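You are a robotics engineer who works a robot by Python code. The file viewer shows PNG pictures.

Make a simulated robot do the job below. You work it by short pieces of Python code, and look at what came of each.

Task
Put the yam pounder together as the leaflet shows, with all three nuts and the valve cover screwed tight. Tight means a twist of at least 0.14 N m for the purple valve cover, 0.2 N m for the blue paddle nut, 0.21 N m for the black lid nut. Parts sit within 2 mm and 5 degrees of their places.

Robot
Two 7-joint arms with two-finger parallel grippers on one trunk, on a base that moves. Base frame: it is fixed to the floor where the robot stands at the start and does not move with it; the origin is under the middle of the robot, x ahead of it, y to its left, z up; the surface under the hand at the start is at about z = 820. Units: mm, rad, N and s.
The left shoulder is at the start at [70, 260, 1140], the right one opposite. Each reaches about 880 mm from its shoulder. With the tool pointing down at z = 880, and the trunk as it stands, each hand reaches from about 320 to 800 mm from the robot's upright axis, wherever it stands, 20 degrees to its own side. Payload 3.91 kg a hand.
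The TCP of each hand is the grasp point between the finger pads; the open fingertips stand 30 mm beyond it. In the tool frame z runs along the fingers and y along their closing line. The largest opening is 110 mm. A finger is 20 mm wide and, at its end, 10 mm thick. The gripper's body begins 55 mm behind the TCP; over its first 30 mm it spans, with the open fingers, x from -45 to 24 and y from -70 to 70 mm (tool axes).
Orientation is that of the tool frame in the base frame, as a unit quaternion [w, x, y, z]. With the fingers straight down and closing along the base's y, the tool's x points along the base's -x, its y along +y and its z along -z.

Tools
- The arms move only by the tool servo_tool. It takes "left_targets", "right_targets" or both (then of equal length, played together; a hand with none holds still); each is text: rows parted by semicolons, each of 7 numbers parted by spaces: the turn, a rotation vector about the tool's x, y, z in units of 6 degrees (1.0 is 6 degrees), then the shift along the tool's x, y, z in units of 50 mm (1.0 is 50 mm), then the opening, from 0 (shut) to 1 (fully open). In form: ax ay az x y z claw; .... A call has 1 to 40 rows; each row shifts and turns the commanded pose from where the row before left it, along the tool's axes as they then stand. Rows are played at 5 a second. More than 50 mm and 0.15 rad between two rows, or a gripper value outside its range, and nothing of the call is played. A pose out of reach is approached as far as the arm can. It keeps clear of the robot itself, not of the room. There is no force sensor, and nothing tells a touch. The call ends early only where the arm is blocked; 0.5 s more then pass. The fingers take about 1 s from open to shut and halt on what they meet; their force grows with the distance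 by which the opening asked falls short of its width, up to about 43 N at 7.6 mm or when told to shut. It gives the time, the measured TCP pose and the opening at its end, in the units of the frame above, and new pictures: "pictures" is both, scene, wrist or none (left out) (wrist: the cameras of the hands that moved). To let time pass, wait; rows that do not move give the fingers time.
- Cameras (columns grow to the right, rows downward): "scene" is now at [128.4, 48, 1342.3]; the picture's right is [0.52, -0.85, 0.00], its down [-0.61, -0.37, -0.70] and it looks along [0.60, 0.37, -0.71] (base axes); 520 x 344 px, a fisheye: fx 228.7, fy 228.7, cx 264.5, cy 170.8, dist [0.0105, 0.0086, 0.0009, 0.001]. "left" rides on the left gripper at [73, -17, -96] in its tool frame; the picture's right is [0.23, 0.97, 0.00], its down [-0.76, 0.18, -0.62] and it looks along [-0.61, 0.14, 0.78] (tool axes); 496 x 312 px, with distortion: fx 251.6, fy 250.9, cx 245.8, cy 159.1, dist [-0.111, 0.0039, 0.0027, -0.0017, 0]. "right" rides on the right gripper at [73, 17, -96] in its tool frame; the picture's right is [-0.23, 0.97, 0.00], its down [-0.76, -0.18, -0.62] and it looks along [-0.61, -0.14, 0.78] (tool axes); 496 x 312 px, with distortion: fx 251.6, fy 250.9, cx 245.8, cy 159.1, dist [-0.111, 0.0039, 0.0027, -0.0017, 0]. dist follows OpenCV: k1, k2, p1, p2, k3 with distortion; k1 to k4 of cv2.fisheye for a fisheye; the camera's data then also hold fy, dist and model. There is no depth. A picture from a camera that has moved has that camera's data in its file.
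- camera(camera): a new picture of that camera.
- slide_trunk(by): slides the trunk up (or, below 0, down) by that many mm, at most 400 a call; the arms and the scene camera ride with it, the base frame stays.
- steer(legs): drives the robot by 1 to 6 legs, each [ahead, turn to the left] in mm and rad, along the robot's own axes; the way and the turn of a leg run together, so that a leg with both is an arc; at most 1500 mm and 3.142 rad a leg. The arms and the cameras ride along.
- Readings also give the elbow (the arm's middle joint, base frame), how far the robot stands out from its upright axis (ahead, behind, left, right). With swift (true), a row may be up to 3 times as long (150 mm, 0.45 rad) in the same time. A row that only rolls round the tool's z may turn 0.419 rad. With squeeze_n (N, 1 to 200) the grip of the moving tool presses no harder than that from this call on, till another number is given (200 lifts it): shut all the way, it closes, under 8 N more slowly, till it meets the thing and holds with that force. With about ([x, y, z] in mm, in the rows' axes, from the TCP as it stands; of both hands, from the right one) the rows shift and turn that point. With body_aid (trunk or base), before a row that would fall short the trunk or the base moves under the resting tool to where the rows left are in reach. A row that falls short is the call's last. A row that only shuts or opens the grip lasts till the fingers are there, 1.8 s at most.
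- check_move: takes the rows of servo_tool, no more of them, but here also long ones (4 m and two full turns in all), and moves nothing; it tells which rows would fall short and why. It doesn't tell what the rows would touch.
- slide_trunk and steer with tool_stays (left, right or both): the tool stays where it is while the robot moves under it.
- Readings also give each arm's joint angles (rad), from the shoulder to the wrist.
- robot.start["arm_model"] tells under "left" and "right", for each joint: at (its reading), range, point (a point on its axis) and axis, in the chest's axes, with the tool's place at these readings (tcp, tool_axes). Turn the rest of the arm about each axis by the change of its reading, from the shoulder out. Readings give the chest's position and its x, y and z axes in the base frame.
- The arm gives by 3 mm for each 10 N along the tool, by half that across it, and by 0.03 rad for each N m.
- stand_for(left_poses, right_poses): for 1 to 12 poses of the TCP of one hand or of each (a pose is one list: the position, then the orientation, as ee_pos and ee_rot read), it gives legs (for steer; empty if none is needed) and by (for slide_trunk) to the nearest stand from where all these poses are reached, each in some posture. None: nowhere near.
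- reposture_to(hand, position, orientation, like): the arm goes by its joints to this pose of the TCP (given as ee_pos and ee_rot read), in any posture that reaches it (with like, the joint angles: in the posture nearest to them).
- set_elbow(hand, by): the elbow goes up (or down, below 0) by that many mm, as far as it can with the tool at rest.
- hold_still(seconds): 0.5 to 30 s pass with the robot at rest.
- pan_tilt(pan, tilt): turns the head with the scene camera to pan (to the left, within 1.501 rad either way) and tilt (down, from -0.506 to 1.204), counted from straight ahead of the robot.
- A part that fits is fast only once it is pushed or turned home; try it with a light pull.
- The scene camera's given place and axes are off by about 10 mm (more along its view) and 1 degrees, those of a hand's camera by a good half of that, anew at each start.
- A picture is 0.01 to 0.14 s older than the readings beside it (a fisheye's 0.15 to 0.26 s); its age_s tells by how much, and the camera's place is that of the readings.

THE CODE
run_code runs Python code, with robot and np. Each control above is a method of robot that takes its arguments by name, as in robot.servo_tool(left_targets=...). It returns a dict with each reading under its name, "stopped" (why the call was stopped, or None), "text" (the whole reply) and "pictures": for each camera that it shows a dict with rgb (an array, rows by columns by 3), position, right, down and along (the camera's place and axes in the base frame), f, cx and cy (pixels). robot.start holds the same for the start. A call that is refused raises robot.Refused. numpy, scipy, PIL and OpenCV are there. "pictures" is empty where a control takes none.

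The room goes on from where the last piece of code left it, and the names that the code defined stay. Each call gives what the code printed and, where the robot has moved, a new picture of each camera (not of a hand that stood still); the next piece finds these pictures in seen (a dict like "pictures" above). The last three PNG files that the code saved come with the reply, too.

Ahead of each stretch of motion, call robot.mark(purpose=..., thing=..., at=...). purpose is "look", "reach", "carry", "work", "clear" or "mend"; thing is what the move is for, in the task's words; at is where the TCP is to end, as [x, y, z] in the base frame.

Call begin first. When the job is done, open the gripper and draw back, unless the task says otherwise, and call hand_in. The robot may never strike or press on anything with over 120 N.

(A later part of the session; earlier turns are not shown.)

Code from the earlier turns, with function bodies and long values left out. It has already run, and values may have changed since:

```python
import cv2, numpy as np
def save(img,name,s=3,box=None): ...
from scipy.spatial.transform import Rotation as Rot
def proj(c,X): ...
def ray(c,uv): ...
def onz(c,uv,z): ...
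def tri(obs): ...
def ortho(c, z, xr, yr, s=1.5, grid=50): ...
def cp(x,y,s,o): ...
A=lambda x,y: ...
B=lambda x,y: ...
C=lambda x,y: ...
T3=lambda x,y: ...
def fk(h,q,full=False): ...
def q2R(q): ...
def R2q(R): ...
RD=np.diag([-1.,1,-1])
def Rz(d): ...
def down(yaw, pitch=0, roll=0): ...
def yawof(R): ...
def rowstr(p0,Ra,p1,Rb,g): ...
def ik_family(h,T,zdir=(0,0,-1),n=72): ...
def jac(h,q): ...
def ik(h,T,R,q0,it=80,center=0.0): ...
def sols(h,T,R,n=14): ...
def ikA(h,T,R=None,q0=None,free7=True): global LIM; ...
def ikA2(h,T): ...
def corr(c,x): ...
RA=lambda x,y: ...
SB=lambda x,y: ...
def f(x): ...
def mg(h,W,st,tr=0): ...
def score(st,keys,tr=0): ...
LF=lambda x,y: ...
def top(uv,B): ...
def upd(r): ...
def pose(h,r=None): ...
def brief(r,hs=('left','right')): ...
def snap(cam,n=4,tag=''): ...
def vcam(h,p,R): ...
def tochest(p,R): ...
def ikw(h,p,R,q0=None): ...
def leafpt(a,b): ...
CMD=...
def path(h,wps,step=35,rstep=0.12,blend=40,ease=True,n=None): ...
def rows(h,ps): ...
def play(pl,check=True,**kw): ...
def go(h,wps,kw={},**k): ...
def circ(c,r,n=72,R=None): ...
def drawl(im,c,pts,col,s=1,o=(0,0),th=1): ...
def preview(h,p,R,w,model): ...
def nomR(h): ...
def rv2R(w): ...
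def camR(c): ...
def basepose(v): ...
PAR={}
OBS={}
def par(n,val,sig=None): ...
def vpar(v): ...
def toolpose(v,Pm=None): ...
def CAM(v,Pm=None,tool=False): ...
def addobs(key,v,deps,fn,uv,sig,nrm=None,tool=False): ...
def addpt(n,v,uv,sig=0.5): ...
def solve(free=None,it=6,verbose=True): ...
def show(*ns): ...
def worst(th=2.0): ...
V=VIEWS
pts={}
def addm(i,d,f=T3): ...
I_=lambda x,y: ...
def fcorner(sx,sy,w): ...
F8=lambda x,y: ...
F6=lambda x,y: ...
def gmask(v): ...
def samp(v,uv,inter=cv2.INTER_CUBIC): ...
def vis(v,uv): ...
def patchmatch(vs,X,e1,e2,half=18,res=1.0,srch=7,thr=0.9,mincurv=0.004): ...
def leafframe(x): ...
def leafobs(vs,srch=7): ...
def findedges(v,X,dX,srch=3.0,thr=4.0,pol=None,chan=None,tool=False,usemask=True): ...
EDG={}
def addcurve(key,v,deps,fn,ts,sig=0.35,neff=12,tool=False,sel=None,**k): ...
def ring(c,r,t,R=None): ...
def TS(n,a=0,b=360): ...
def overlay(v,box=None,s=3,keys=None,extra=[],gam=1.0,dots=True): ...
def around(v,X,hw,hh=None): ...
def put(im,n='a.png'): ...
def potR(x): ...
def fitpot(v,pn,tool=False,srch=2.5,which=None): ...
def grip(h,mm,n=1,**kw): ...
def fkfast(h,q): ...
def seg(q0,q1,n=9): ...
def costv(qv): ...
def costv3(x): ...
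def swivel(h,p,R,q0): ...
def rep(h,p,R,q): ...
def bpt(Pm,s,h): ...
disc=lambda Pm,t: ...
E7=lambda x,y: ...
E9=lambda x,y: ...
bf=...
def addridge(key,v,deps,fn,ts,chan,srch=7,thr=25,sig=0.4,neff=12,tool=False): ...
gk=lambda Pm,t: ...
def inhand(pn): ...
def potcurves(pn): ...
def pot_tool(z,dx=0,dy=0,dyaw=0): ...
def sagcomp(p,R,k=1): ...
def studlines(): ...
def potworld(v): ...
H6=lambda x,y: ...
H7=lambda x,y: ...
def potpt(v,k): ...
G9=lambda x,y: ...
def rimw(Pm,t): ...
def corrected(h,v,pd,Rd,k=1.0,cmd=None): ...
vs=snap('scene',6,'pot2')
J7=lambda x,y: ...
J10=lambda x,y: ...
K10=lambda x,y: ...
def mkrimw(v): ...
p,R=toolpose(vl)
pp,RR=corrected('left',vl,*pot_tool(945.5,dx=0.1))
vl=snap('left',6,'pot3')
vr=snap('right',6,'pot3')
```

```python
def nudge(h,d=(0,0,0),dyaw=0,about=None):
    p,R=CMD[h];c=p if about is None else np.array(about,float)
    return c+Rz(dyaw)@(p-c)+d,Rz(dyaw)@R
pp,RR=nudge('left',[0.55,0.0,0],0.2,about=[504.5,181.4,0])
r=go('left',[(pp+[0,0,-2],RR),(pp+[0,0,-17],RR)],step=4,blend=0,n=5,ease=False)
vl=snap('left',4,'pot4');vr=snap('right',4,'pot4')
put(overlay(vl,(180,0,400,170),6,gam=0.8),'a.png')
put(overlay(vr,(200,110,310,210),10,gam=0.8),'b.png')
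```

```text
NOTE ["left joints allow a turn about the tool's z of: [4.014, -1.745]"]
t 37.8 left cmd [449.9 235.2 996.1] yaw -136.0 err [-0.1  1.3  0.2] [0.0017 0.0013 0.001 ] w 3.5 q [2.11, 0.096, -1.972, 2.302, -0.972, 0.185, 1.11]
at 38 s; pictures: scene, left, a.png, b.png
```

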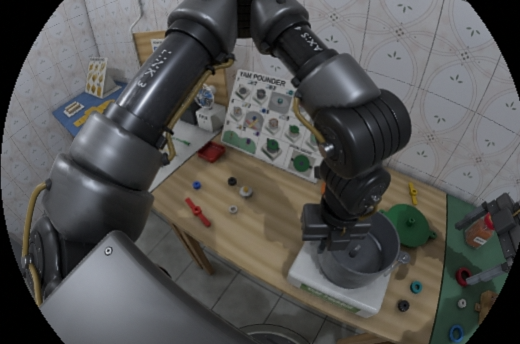

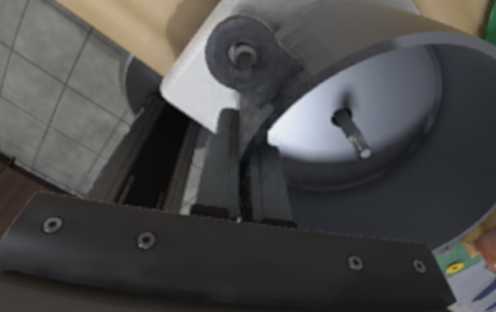

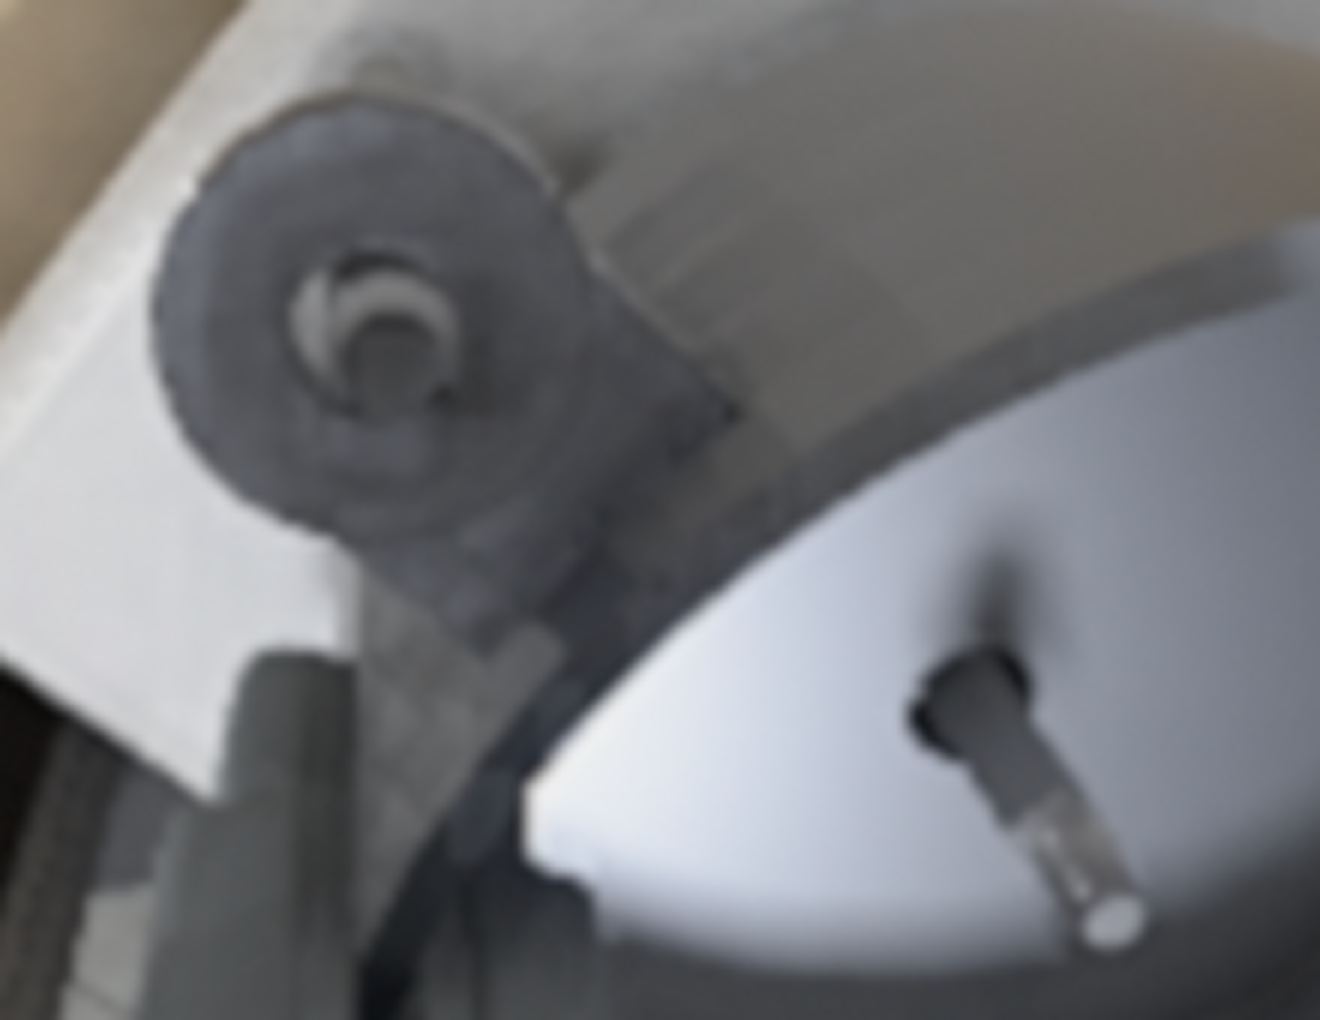

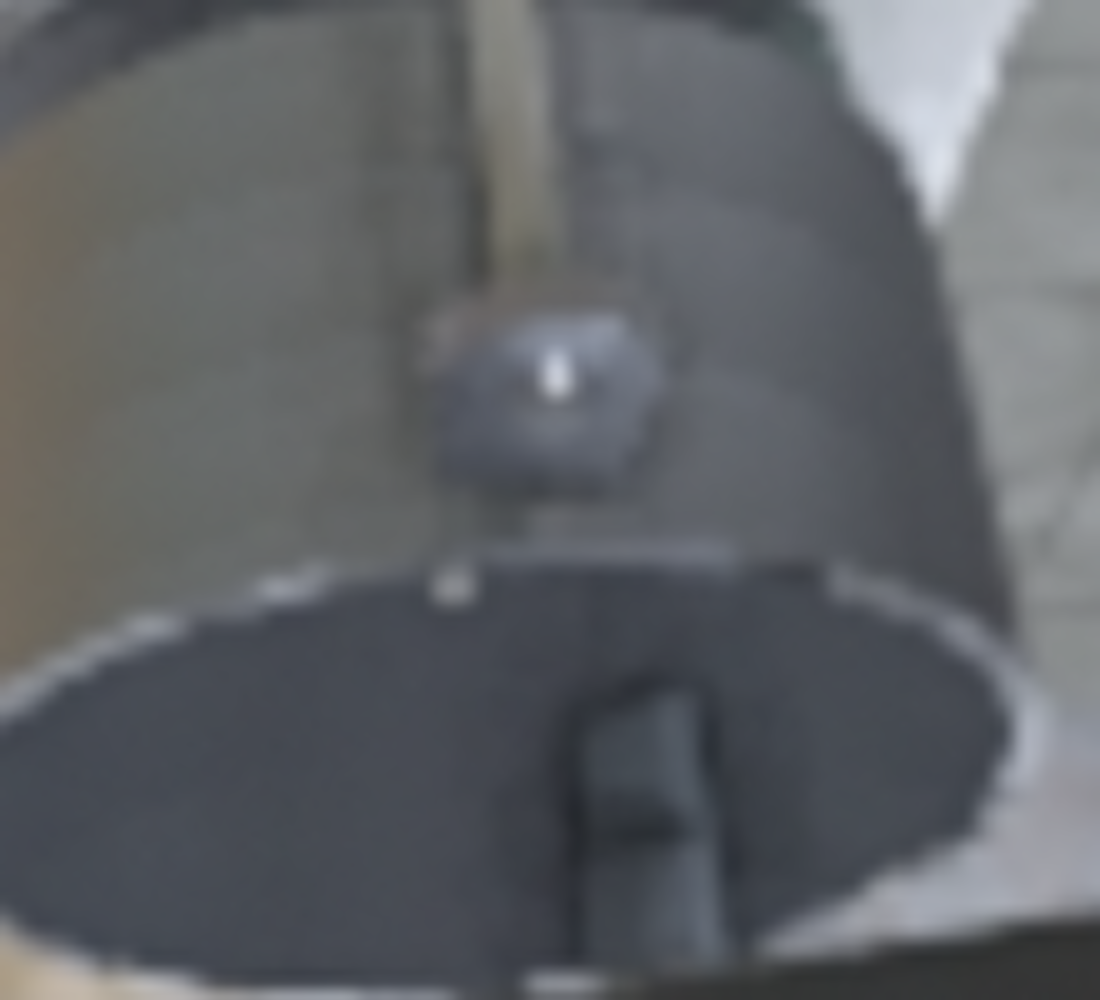

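```python
pp,RR=nudge('left',[0.15,-0.35,0],-0.05,about=[504.5,181.4,0])
r=go('left',[(pp+[0,0,-4],RR),(np.r_[pp[:2],969.5],RR)],step=5,blend=0,n=7)
vl=snap('left',6,'pot5');vr=snap('right',4,'pot5')
put(overlay(vl,(180,0,440,230),5,gam=0.8),'a.png')
put(overlay(vr,(170,60,330,210),7,gam=0.8),'b.png')
print(basepose(vl)[0],Rot.from_matrix(basepose(vl)[1]@CMD['left'][1].T).as_rotvec())
```

```text
NOTE ["left joints allow a turn about the tool's z of: [4.014, -1.92]"]
t 39.6 left cmd [450.1 234.9 969.5] yaw -136.1 err [2.  2.2 1.3] [ 0.0007 -0.0013 -0.0133] w 3.0 q [2.049, 0.08, -2.004, 2.292, -0.977, 0.117, 1.084]
[451.86403254 236.47647234 970.76081802] [ 0.0002313  -0.00211983 -0.01301152]
at 40 s; pictures: scene, left, a.png, b.png
```

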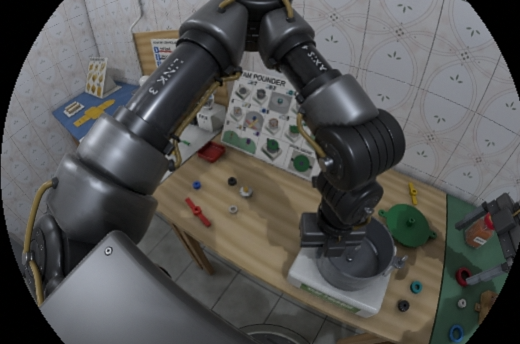

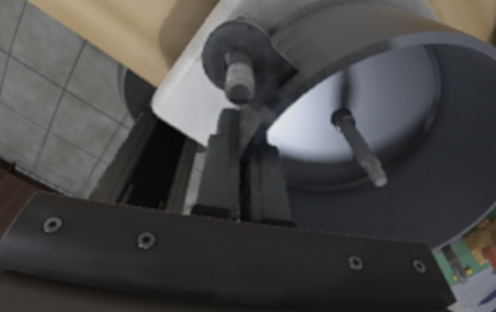

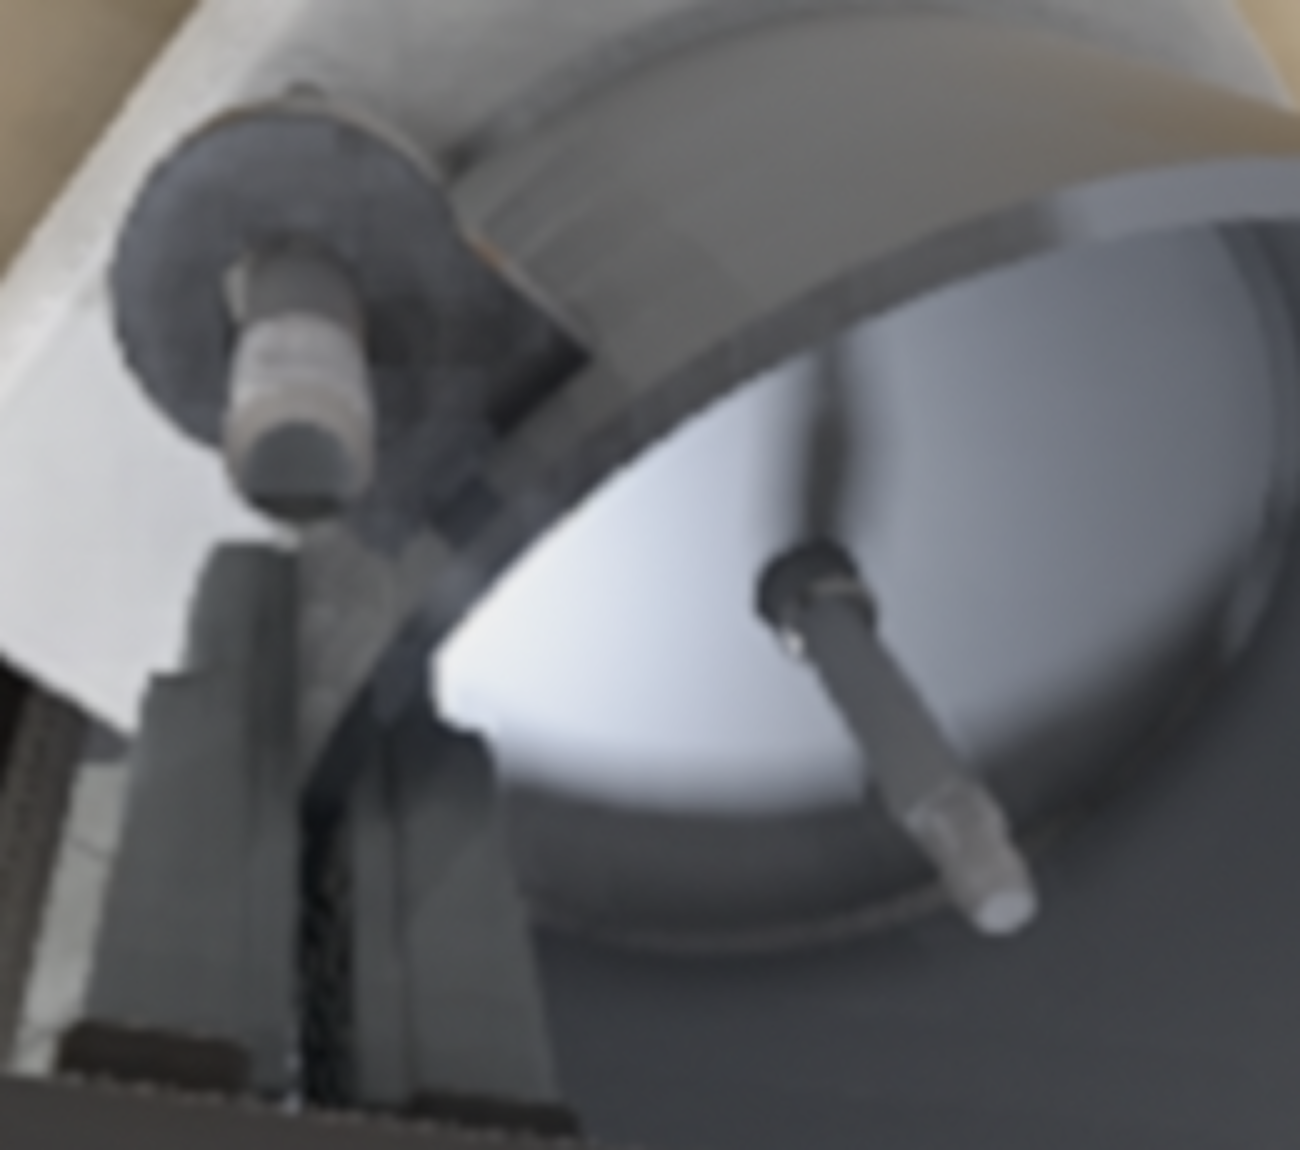

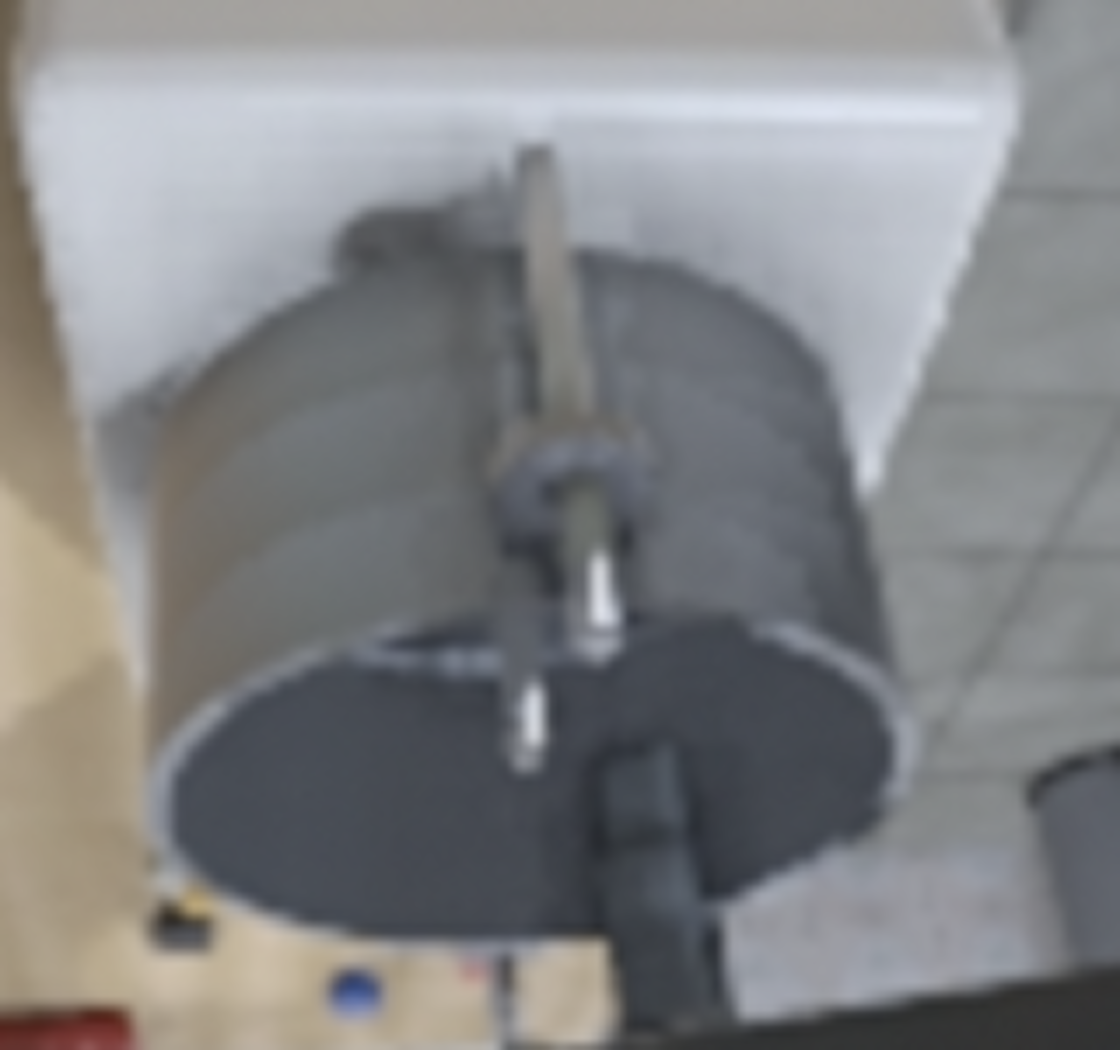

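```python
par('pot1',[504.6,181.4,903,0,0,15.43+270],[5,5,5,.03,.03,3])
for it in range(3):
    print(fitpot(vl,'pot1',srch=3 if it==0 else 2,which=['rimin','earA']) )
    cv=potcurves('pot1')
    print(addcurve('pot1rimin',vr,['pot1','potd'],cv['rimin'],TS(72),pol=-1,thr=5,srch=2),addridge('gask',vr,['gask0'],gk,TS(48),[1,-1.3,0.3],thr=12))
    M5=lambda x,y:cp(x,y,5,(180,0));M7=lambda x,y:cp(x,y,7,(170,60))
    addobs('stLT',vl,['base','based'],bf['stLT'],M5(297,468),0.8);addobs('shT',vl,['base','based'],bf['shT'],M5(1003,908),0.4)
    addobs('stRF',vr,['base','based'],bf['stRF'],M7(535,158),0.5);addobs('stRT',vr,['base','based'],bf['stRT'],M7(597,645),0.5);addobs('shT',vr,['base','based'],bf['shT'],M7(526,758),0.5)
    addobs('holeC',vl,['pot1'],lambda Pm:Pm['pot1'][:3],M5(815,594),0.8)
    solve()
worst(1.8);show('pot1','base','based',vpar(vl));print(PAR['pot1'][3:5])
put(overlay(vl,(180,0,496,260),4.5,gam=0.8,extra=studlines()+[cv['hole'](PAR,TS(30)),cv['earAh'](PAR,TS(30))]),'a.png')
```

```text
{'rimin': 14, 'earA': 0}
65 33
cost 592.7 n 2304 params 365
{'rimin': 13, 'earA': 0}
66 33
cost 568.0 n 2304 params 365
{'rimin': 13, 'earA': 0}
65 33
cost 569.0 n 2303 params 365
  bad ('shF', 1) [1.2 1. ]
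  bad ('stLF', 15) [-1.8  0.3]
  bad ('holeC', 25) [-1.9 -2.3]
pot1 [505.03, 181.43, 902.52, -0.0, -0.0, 284.24] +- [0.44, 0.48, 0.64, 0.0, 0.0, 2.85]
base [504.75, 181.5, 900.33, 15.5] +- [0.23, 0.24, 0.59, 0.1]
based [71.4, 97.65, 3.3, 105.58, 73.03, 7.0, 4.0] +- [0.08, 0.18, 2.0, 0.38, 0.37, 2.0, 2.0]
v25 [-0.7962, 0.0767, 0.1244, -0.0002, -0.0, -0.0001] +- [0.27, 0.31, 0.36, 0.0, 0.0, 0.0]
[-0.00259522 -0.00066614]
at 40 s; pictures: a.png
```

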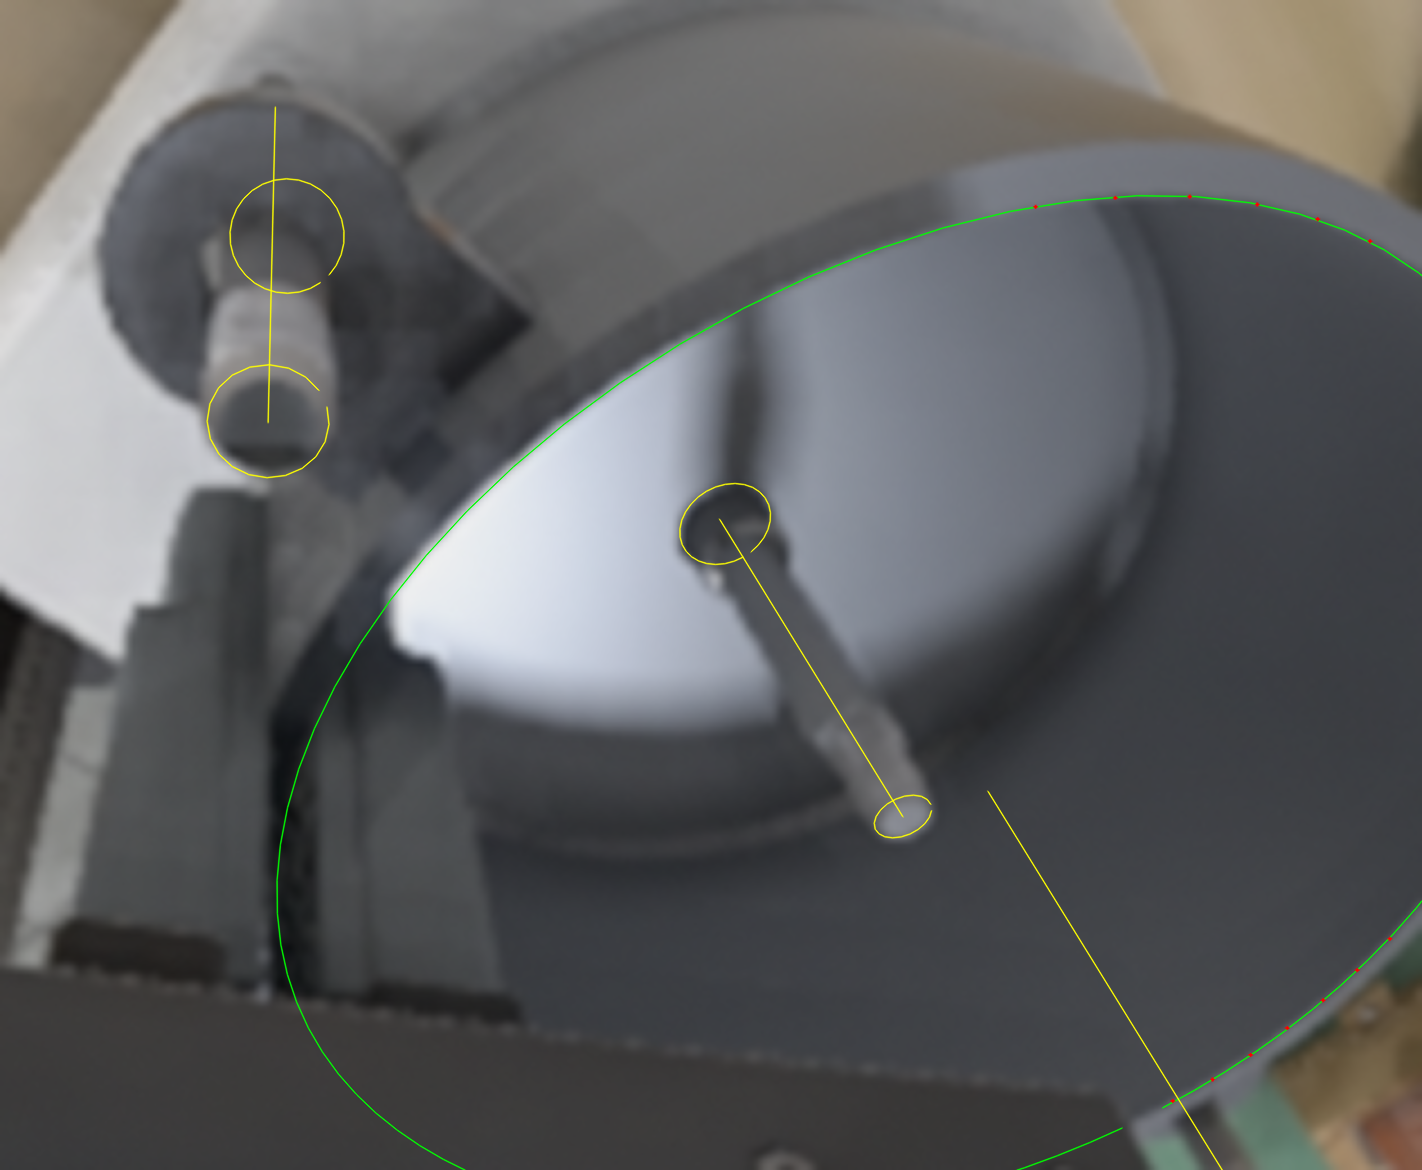

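```python
OBS.pop(('holeC',25));solve(verbose=False)
def hticks(z0=0,z1=80,st=10): return [ring(bpt(PAR,0,h),0.4,TS(8)) for h in range(z0,z1,st)]
put(np.hstack([overlay(vl,(320,100,400,200),10,gam=0.8,keys=[],extra=hticks()),overlay(V[23],(320,90,390,190),10,gam=0.8,keys=[],extra=hticks())]),'a.png')
show('teal','red','spacer','blue','black','blackR','valve','yellow','lidtop','lidear','lidearL','purple','gask0')
put(np.hstack([ortho(CAM(V[i]),830,(320,375),(515,685),5,grid=10) for i in (1,)]),'b.png')
put(np.hstack([overlay(V[i],around(V[i],PAR['red'],45,25),8,keys=[]) for i in (1,4)]),'c.png')
```

```text
teal [603.77, -24.13, 830.9] +- [0.93, 0.7, 1.4]
red [346.3, 600.65, 830.52] +- [0.93, 1.0, 2.45]
spacer [432.67, 527.88, 829.0] +- [1.17, 0.82, 2.29]
blue [403.07, 689.61, 831.21] +- [1.32, 1.54, 2.88]
black [500.3, 618.06, 836.37] +- [1.17, 1.17, 1.91]
blackR [535.09, -16.59, 834.87] +- [3.57, 1.83, 5.66]
valve [504.76, 551.12, 844.83] +- [1.16, 0.94, 1.85]
yellow [918.24, 129.86, 838.44] +- [1.68, 1.2, 1.91]
lidtop [774.15, 92.19, 855.23] +- [0.78, 0.77, 1.29]
lidear [801.39, -2.49, 833.2] +- [1.23, 1.04, 1.93]
lidearL [748.08, 186.49, 833.04] +- [0.79, 0.96, 1.36]
purple [885.47, 378.29, 848.66] +- [1.47, 1.79, 1.71]
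gask0 [732.87, 326.3, 829.04, 72.84] +- [0.48, 0.36, 0.72, 0.14]
at 40 s; pictures: a.png, b.png, c.png
```

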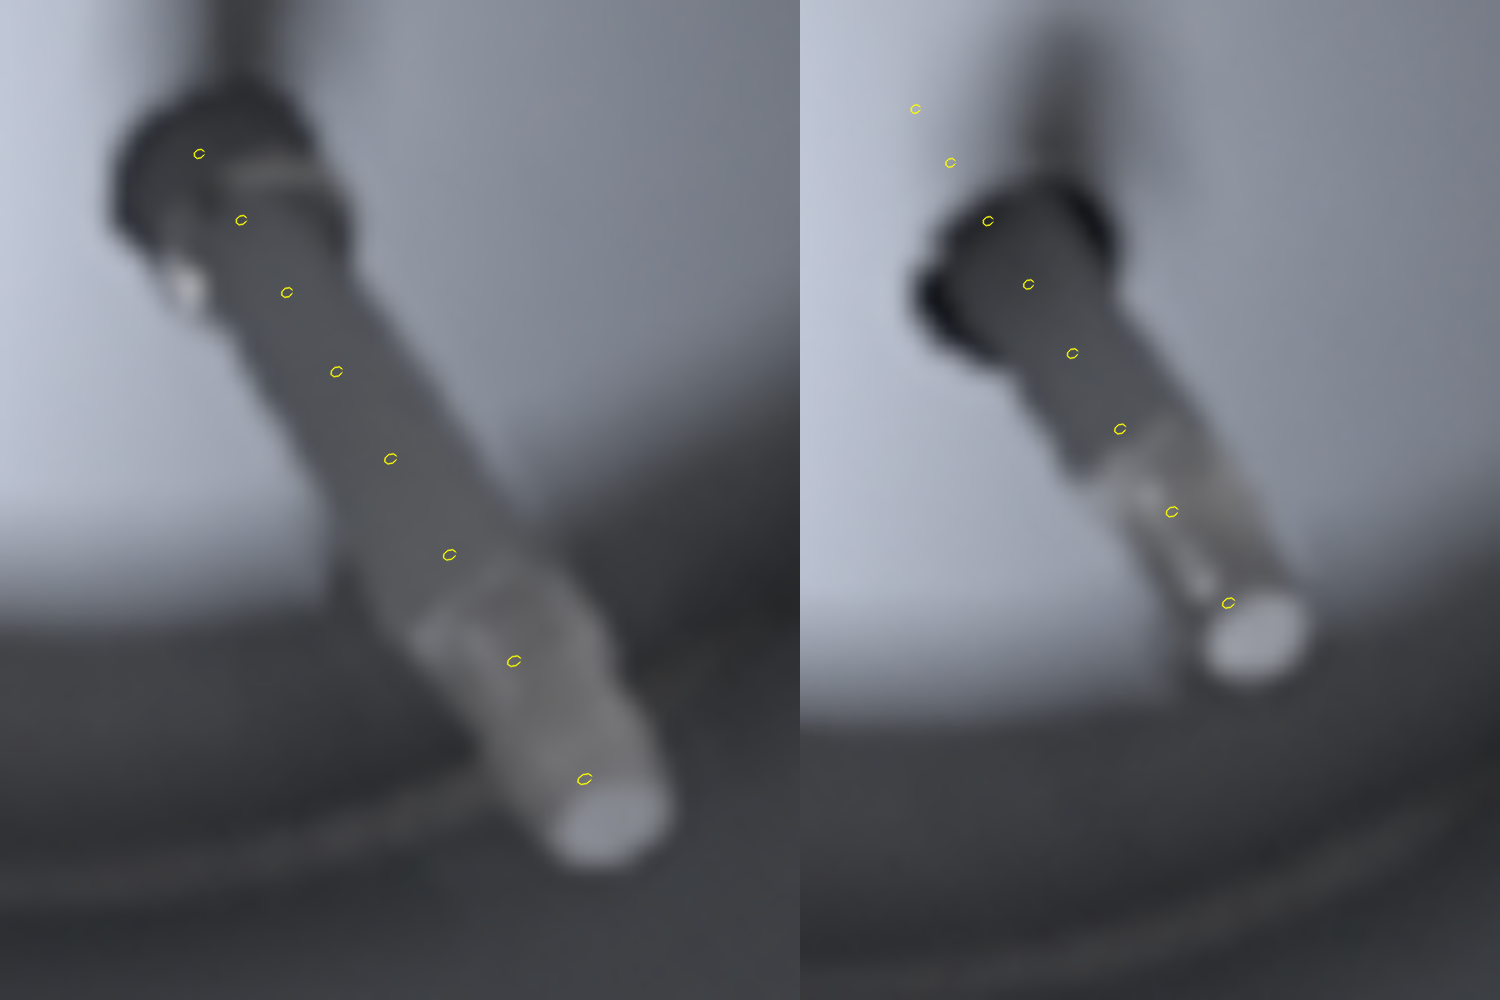

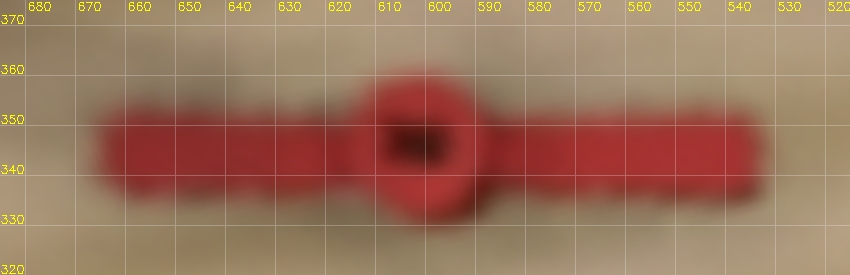

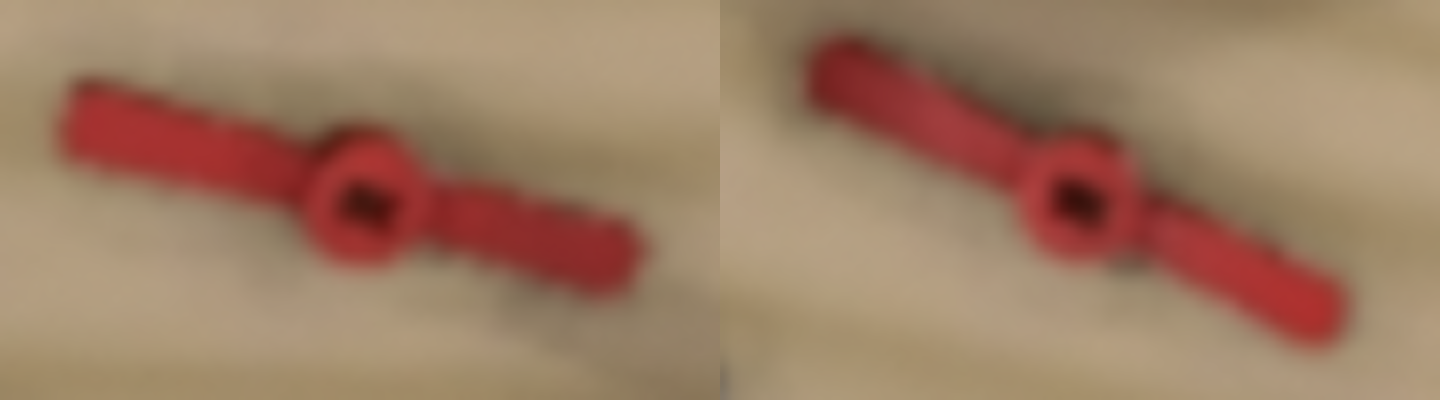

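```python
robot.mark(purpose='clear',thing='pot',at=[450,240,1060])
r=grip('left',26)
robot.mark(purpose='reach',thing='teal ring',at=[603.8,-24.1,852])
pl_=path('left',[(np.r_[CMD['left'][0][:2],1075],None,30),([380,480,1050],down(-105),50),([346.3,600.6,925],down(-90),60)],step=40,blend=45)
pr_=path('right',[([603.8,-24.1,915],down(140),64)],n=len(pl_)-3)
r=play({'left':pl_,'right':pr_})
vl=snap('left',6,'redpre');vr=snap('right',6,'tealpre');vs=snap('scene',6,'potdone')
put(overlay(vl,None,3),'a.png');put(overlay(vr,None,3),'b.png')
```

```text
NOTE ["left joints allow a turn about the tool's z of: [4.014, -1.92]"]
t 40.2 left cmd [450.1 234.9 969.5] yaw -136.1 err [1.  1.3 0.6] [ 0.0025 -0.0006 -0.0044] w 25.7 q [2.046, 0.077, -2.005, 2.288, -0.977, 0.115, 1.091]
NOTE ["left joints allow a turn about the tool's z of: [3.665, -2.269]", "right joints allow a turn about the tool's z of: [2.094, -3.84]"]
t 44.2 left cmd [346.3 600.6 925. ] yaw -90.0 err [0.  0.3 0.4] [-0.0014  0.0014  0.0028] w 60.0 q [2.187, 1.269, -2.391, 2.297, -1.288, -0.016, 0.716]
t 44.2 right cmd [603.8 -24.1 915. ] yaw 140.0 err [-0.9  0.  -1.2] [ 0.0032  0.0031 -0.0023] w 64.4 q [1.857, 0.525, -2.096, 2.119, -1.119, 0.023, 0.902]
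at 44 s; pictures: scene, right, left, a.png, b.png
```

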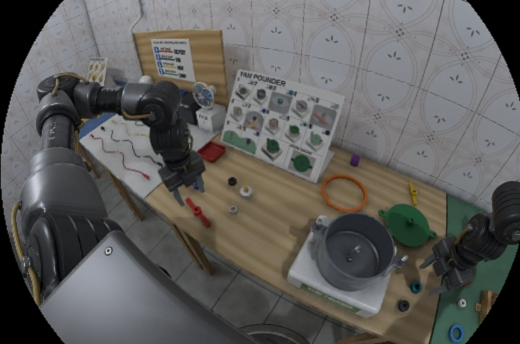

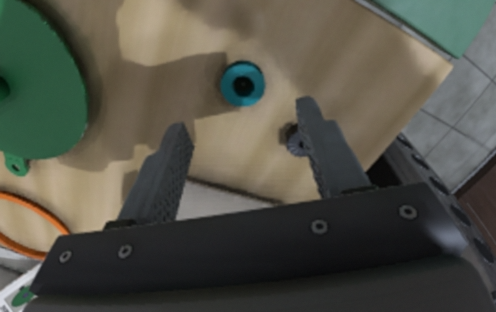

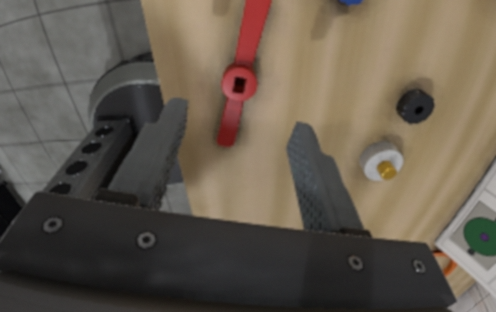

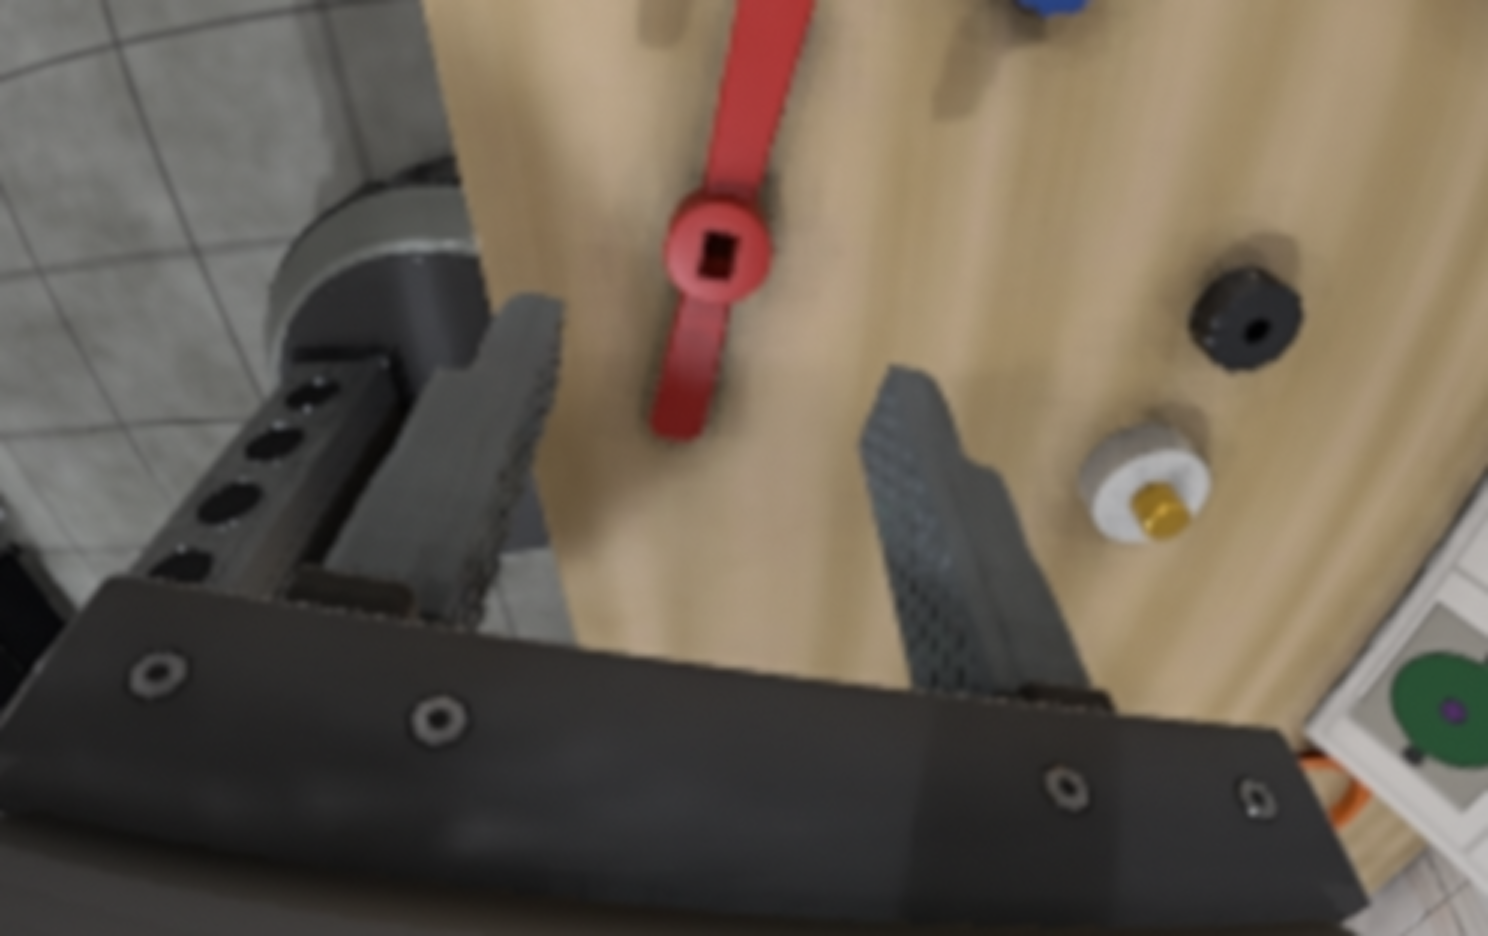

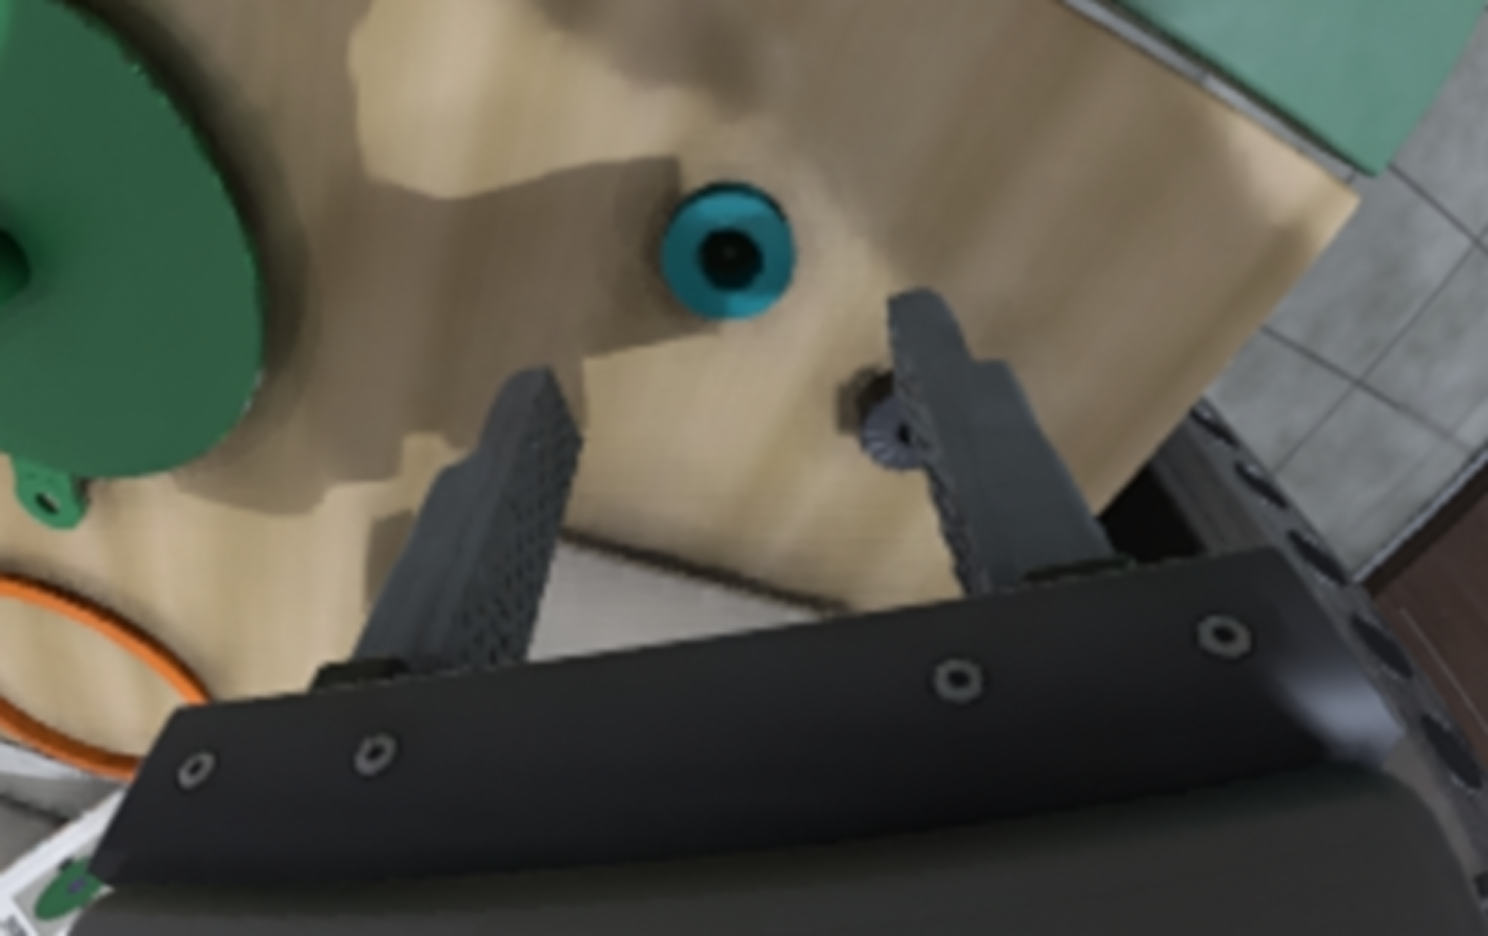

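```python
def usecmd(v,cmd=None):
    h=v['cam'];p,R=basepose(v);pc_,Rc=cmd or CMD[h];v['cmd']=(pc_.copy(),Rc.copy())
    v['bp']=(0.55*p+0.45*pc_,rv2R(0.3*Rot.from_matrix(Rc@R.T).as_rotvec())@R)
usecmd(vl);usecmd(vr)
par('tab',[820],[1.0])
def camaz(v,c):
    d=CAM(v)['position'][:2]-np.array(c[:2]);return np.degrees(np.arctan2(d[1],d[0]))
def cylfit(n,v,chan=None,pol=None,inner=True,bottom=True,srch=2.5,full=True,thr=4,selo=None):
    a=camaz(v,PAR[n]);o=[]
    o.append(addcurve(n+'_o',v,[n],lambda Pm,t:ring(Pm[n][:3],Pm[n][3],t),TS(28) if full else TS(16,a+95,a+265),srch=srch,chan=chan if not full else None,pol=pol if not full else None,thr=thr,sel=selo))
    if inner: o.append(addcurve(n+'_i',v,[n],lambda Pm,t:ring(Pm[n][:3],Pm[n][4],t),TS(16),srch=srch,pol=-1,thr=thr))
    if bottom: o.append(addcurve(n+'_b',v,[n,'tab'],lambda Pm,t:ring([Pm[n][0],Pm[n][1],Pm['tab'][0]],Pm[n][3],t),TS(12,a-60,a+60),srch=srch,chan=chan,pol=pol,thr=thr,sel=selo))
    return o
par('tealC',[603.8,-24.1,831,17,7.5],[9]*5)
for k in [k for k in OBS if k[0] in('teal','red')]: del OBS[k]
addpt('lidearL',vr,T3(47,501),0.5)
par('tabR',onz(CAM(vr),T3(1359,204),820));addpt('tabR',vr,T3(1359,204),0.7)
par('redC',[346.3,600.6,832,13,5],[9]*5)
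addobs('redc',vl,['redC'],lambda Pm:Pm['redC'][:3],T3(719,256),0.3)
for i,u in pts['red']: addobs('redc',V[i],['redC'],lambda Pm:Pm['redC'][:3],u,0.5)
addobs('tealc',vr,['tealC'],lambda Pm:Pm['tealC'][:3],T3(730,259),0.4)
for i,u in pts['teal']: addobs('tealc',V[i],['tealC'],lambda Pm:Pm['tealC'][:3],u,0.7)
addpt('black',vl,T3(1257,329),0.4);addpt('valve',vl,T3(1165,516),0.6)
leafobs([V[i] for i in (0,1,3,4,6,7,8,17,vl['id'])],srch=5)
solve()
for it in range(2):
    print(cylfit('tealC',vr,chan=[-1,.5,.5],pol=1,full=False),cylfit('tealC',V[2],chan=[-1,.5,.5],pol=1,full=False,inner=False),cylfit('redC',vl,chan=[1,-1,0],pol=1,full=False,inner=False,bottom=False),addridge('gask',vr,['gask0'],gk,TS(48),[1,-1.3,0.3],thr=12,srch=9))
    solve()
worst(1.8);show('x_left','x_right','tab','tealC','redC','black','valve','base',vpar(vl),vpar(vr))
put(np.hstack([overlay(vr,around(vr,PAR['tealC'][:3],35),10),overlay(vl,around(vl,PAR['redC'][:3],35),10,extra=[ring([*PAR['redC'][:2],820],PAR['redC'][3],TS(40))])]))
put(ortho(CAM(vl),826,(315,380),(520,680),8,grid=10),'b.png')
```

```text
{8: 5, 7: 46, 27: 1, 1: 10, 3: 60, 17: 52, 0: 58, 6: 43, 4: 16}
cost 573.9 n 2317 params 384
[16, 16, 10] [16, 12] [14] 14
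cost 699.9 n 2415 params 385
[16, 16, 12] [16, 12] [14] 13
cost 744.1 n 2416 params 385
  bad ('redc', 27) [-0.8 -0.1]
  bad ('tealC_b', 28) [-0.4 -0.6  0.1  0.8  1.5  1.5 -1.6 -1.6]
  bad ('tealC_b', 2) [-0.8 -0.7  0.   0.5  0.6  0.6  0.5  0.5]
x_left [2.856, -0.617, 0.4211, -0.0042, 0.003, 0.0093] +- [0.2222, 0.3836, 0.4561, 0.001, 0.0009, 0.0008]
x_right [1.7947, 0.0983, -3.8042, -0.0026, 0.0077, -0.0049] +- [0.3335, 0.4525, 0.5144, 0.0013, 0.0012, 0.001]
tab [821.48] +- [0.75]
tealC [603.64, -24.47, 828.94, 16.68, 8.39] +- [0.39, 0.52, 0.86, 0.14, 0.09]
redC [344.94, 599.51, 833.74, 13.87, 5.0] +- [0.4, 0.46, 1.11, 0.16, 9.0]
black [499.76, 617.58, 836.85] +- [0.72, 0.45, 1.0]
valve [505.19, 551.53, 844.02] +- [0.65, 0.49, 0.95]
base [504.82, 181.52, 899.91, 15.46] +- [0.22, 0.22, 0.53, 0.1]
v27 [0.2231, 0.1224, -0.0728, 0.0001, -0.0003, -0.0004] +- [0.39, 0.41, 0.42, 0.0, 0.0, 0.0]
v28 [-0.0045, 0.207, 0.3869, 0.0027, -0.0005, 0.0006] +- [0.4, 0.41, 0.42, 0.0, 0.0, 0.0]
at 44 s; pictures: a.png, b.png
```

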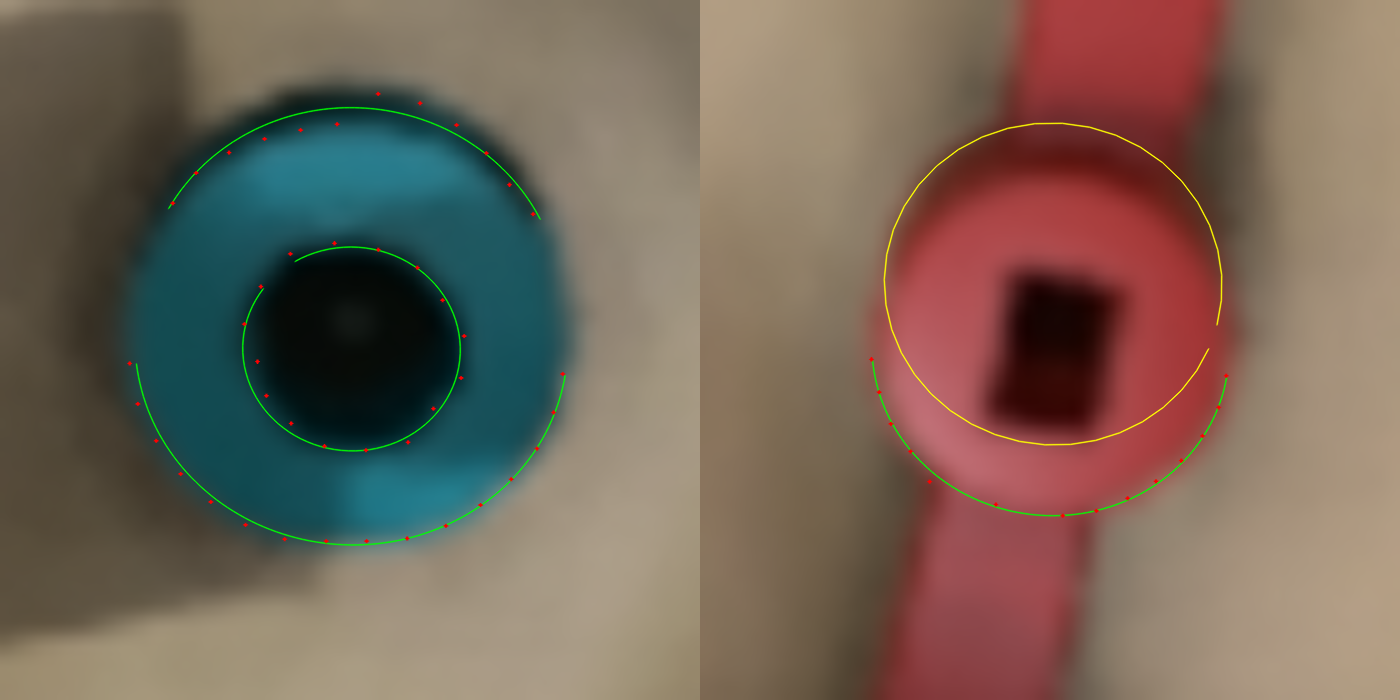

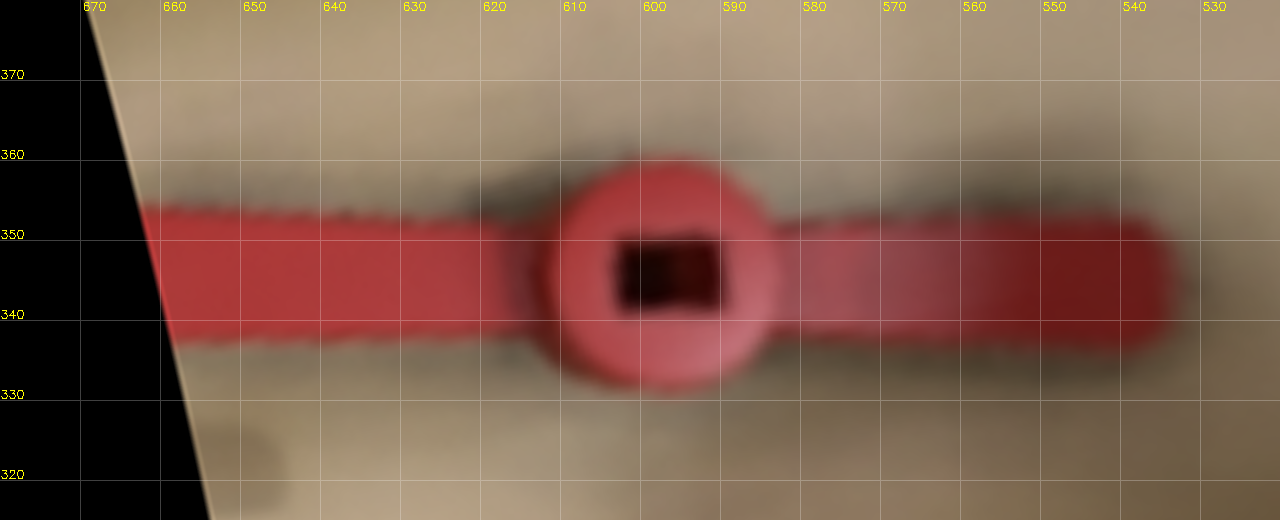

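```python
for k in [('tealC_b',vr['id']),('tealC_b',2),('tealC_i',vr['id'])]: OBS.pop(k,None);EDG.pop(k,None)
PAR['tealC'][2]=830
a=camaz(vr,PAR['tealC'])
print(addcurve('tealC_b',vr,['tealC','tab'],lambda Pm,t:ring([*Pm['tealC'][:2],Pm['tab'][0]],Pm['tealC'][3],t),TS(12,a-45,a+45),srch=3.5,chan=[1,0,0],pol=-1),
 addcurve('tealC_t',vr,['tealC'],lambda Pm,t:ring(Pm['tealC'][:3],Pm['tealC'][3],t),TS(12,a-35,a+35),srch=3,chan=[0,.5,.5],pol=1))
solve();show('tab','tealC','x_right')
g=np.r_[PAR['tealC'][:2],852]
robot.mark(purpose='reach',thing='teal ring',at=g.tolist())
r=go('right',[(g+[0,0,25],None,52),(g,None,48)],step=20,blend=0)
r=grip('right',0,squeeze_n=30)
vr=snap('right',6,'tealgrip');usecmd(vr)
put(overlay(vr,(160,50,340,190),7,extra=[ring(PAR['tealC'][:3],PAR['tealC'][3],TS(40)),ring(PAR['tealC'][:3],7.5,TS(40))]))
```

```text
12 12
cost 620.6 n 2400 params 385
tab [820.49] +- [0.79]
tealC [604.05, -24.99, 830.04, 17.08, 7.5] +- [0.4, 0.52, 0.78, 0.1, 9.0]
x_right [1.8273, 0.2745, -4.0587, -0.003, 0.0077, -0.0046] +- [0.3341, 0.4543, 0.5211, 0.0013, 0.0012, 0.001]
NOTE ["right joints allow a turn about the tool's z of: [2.094, -3.84]"]
t 46.1 right cmd [604.1 -25.  852. ] yaw 140.0 err [ 1.6 -1.  -0.1] [-0.0044 -0.0005 -0.0042] w 48.3 q [1.71, 0.504, -2.133, 2.037, -1.077, -0.101, 0.841]
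NOTE ["right joints allow a turn about the tool's z of: [2.094, -3.84]"]
t 47.5 right cmd [604.1 -25.  852. ] yaw 140.0 err [ 1.5 -0.9 -0.1] [-0.0044 -0.0005 -0.0042] w 32.9 q [1.71, 0.504, -2.133, 2.037, -1.079, -0.101, 0.843]
at 48 s; pictures: scene, right, a.png
```

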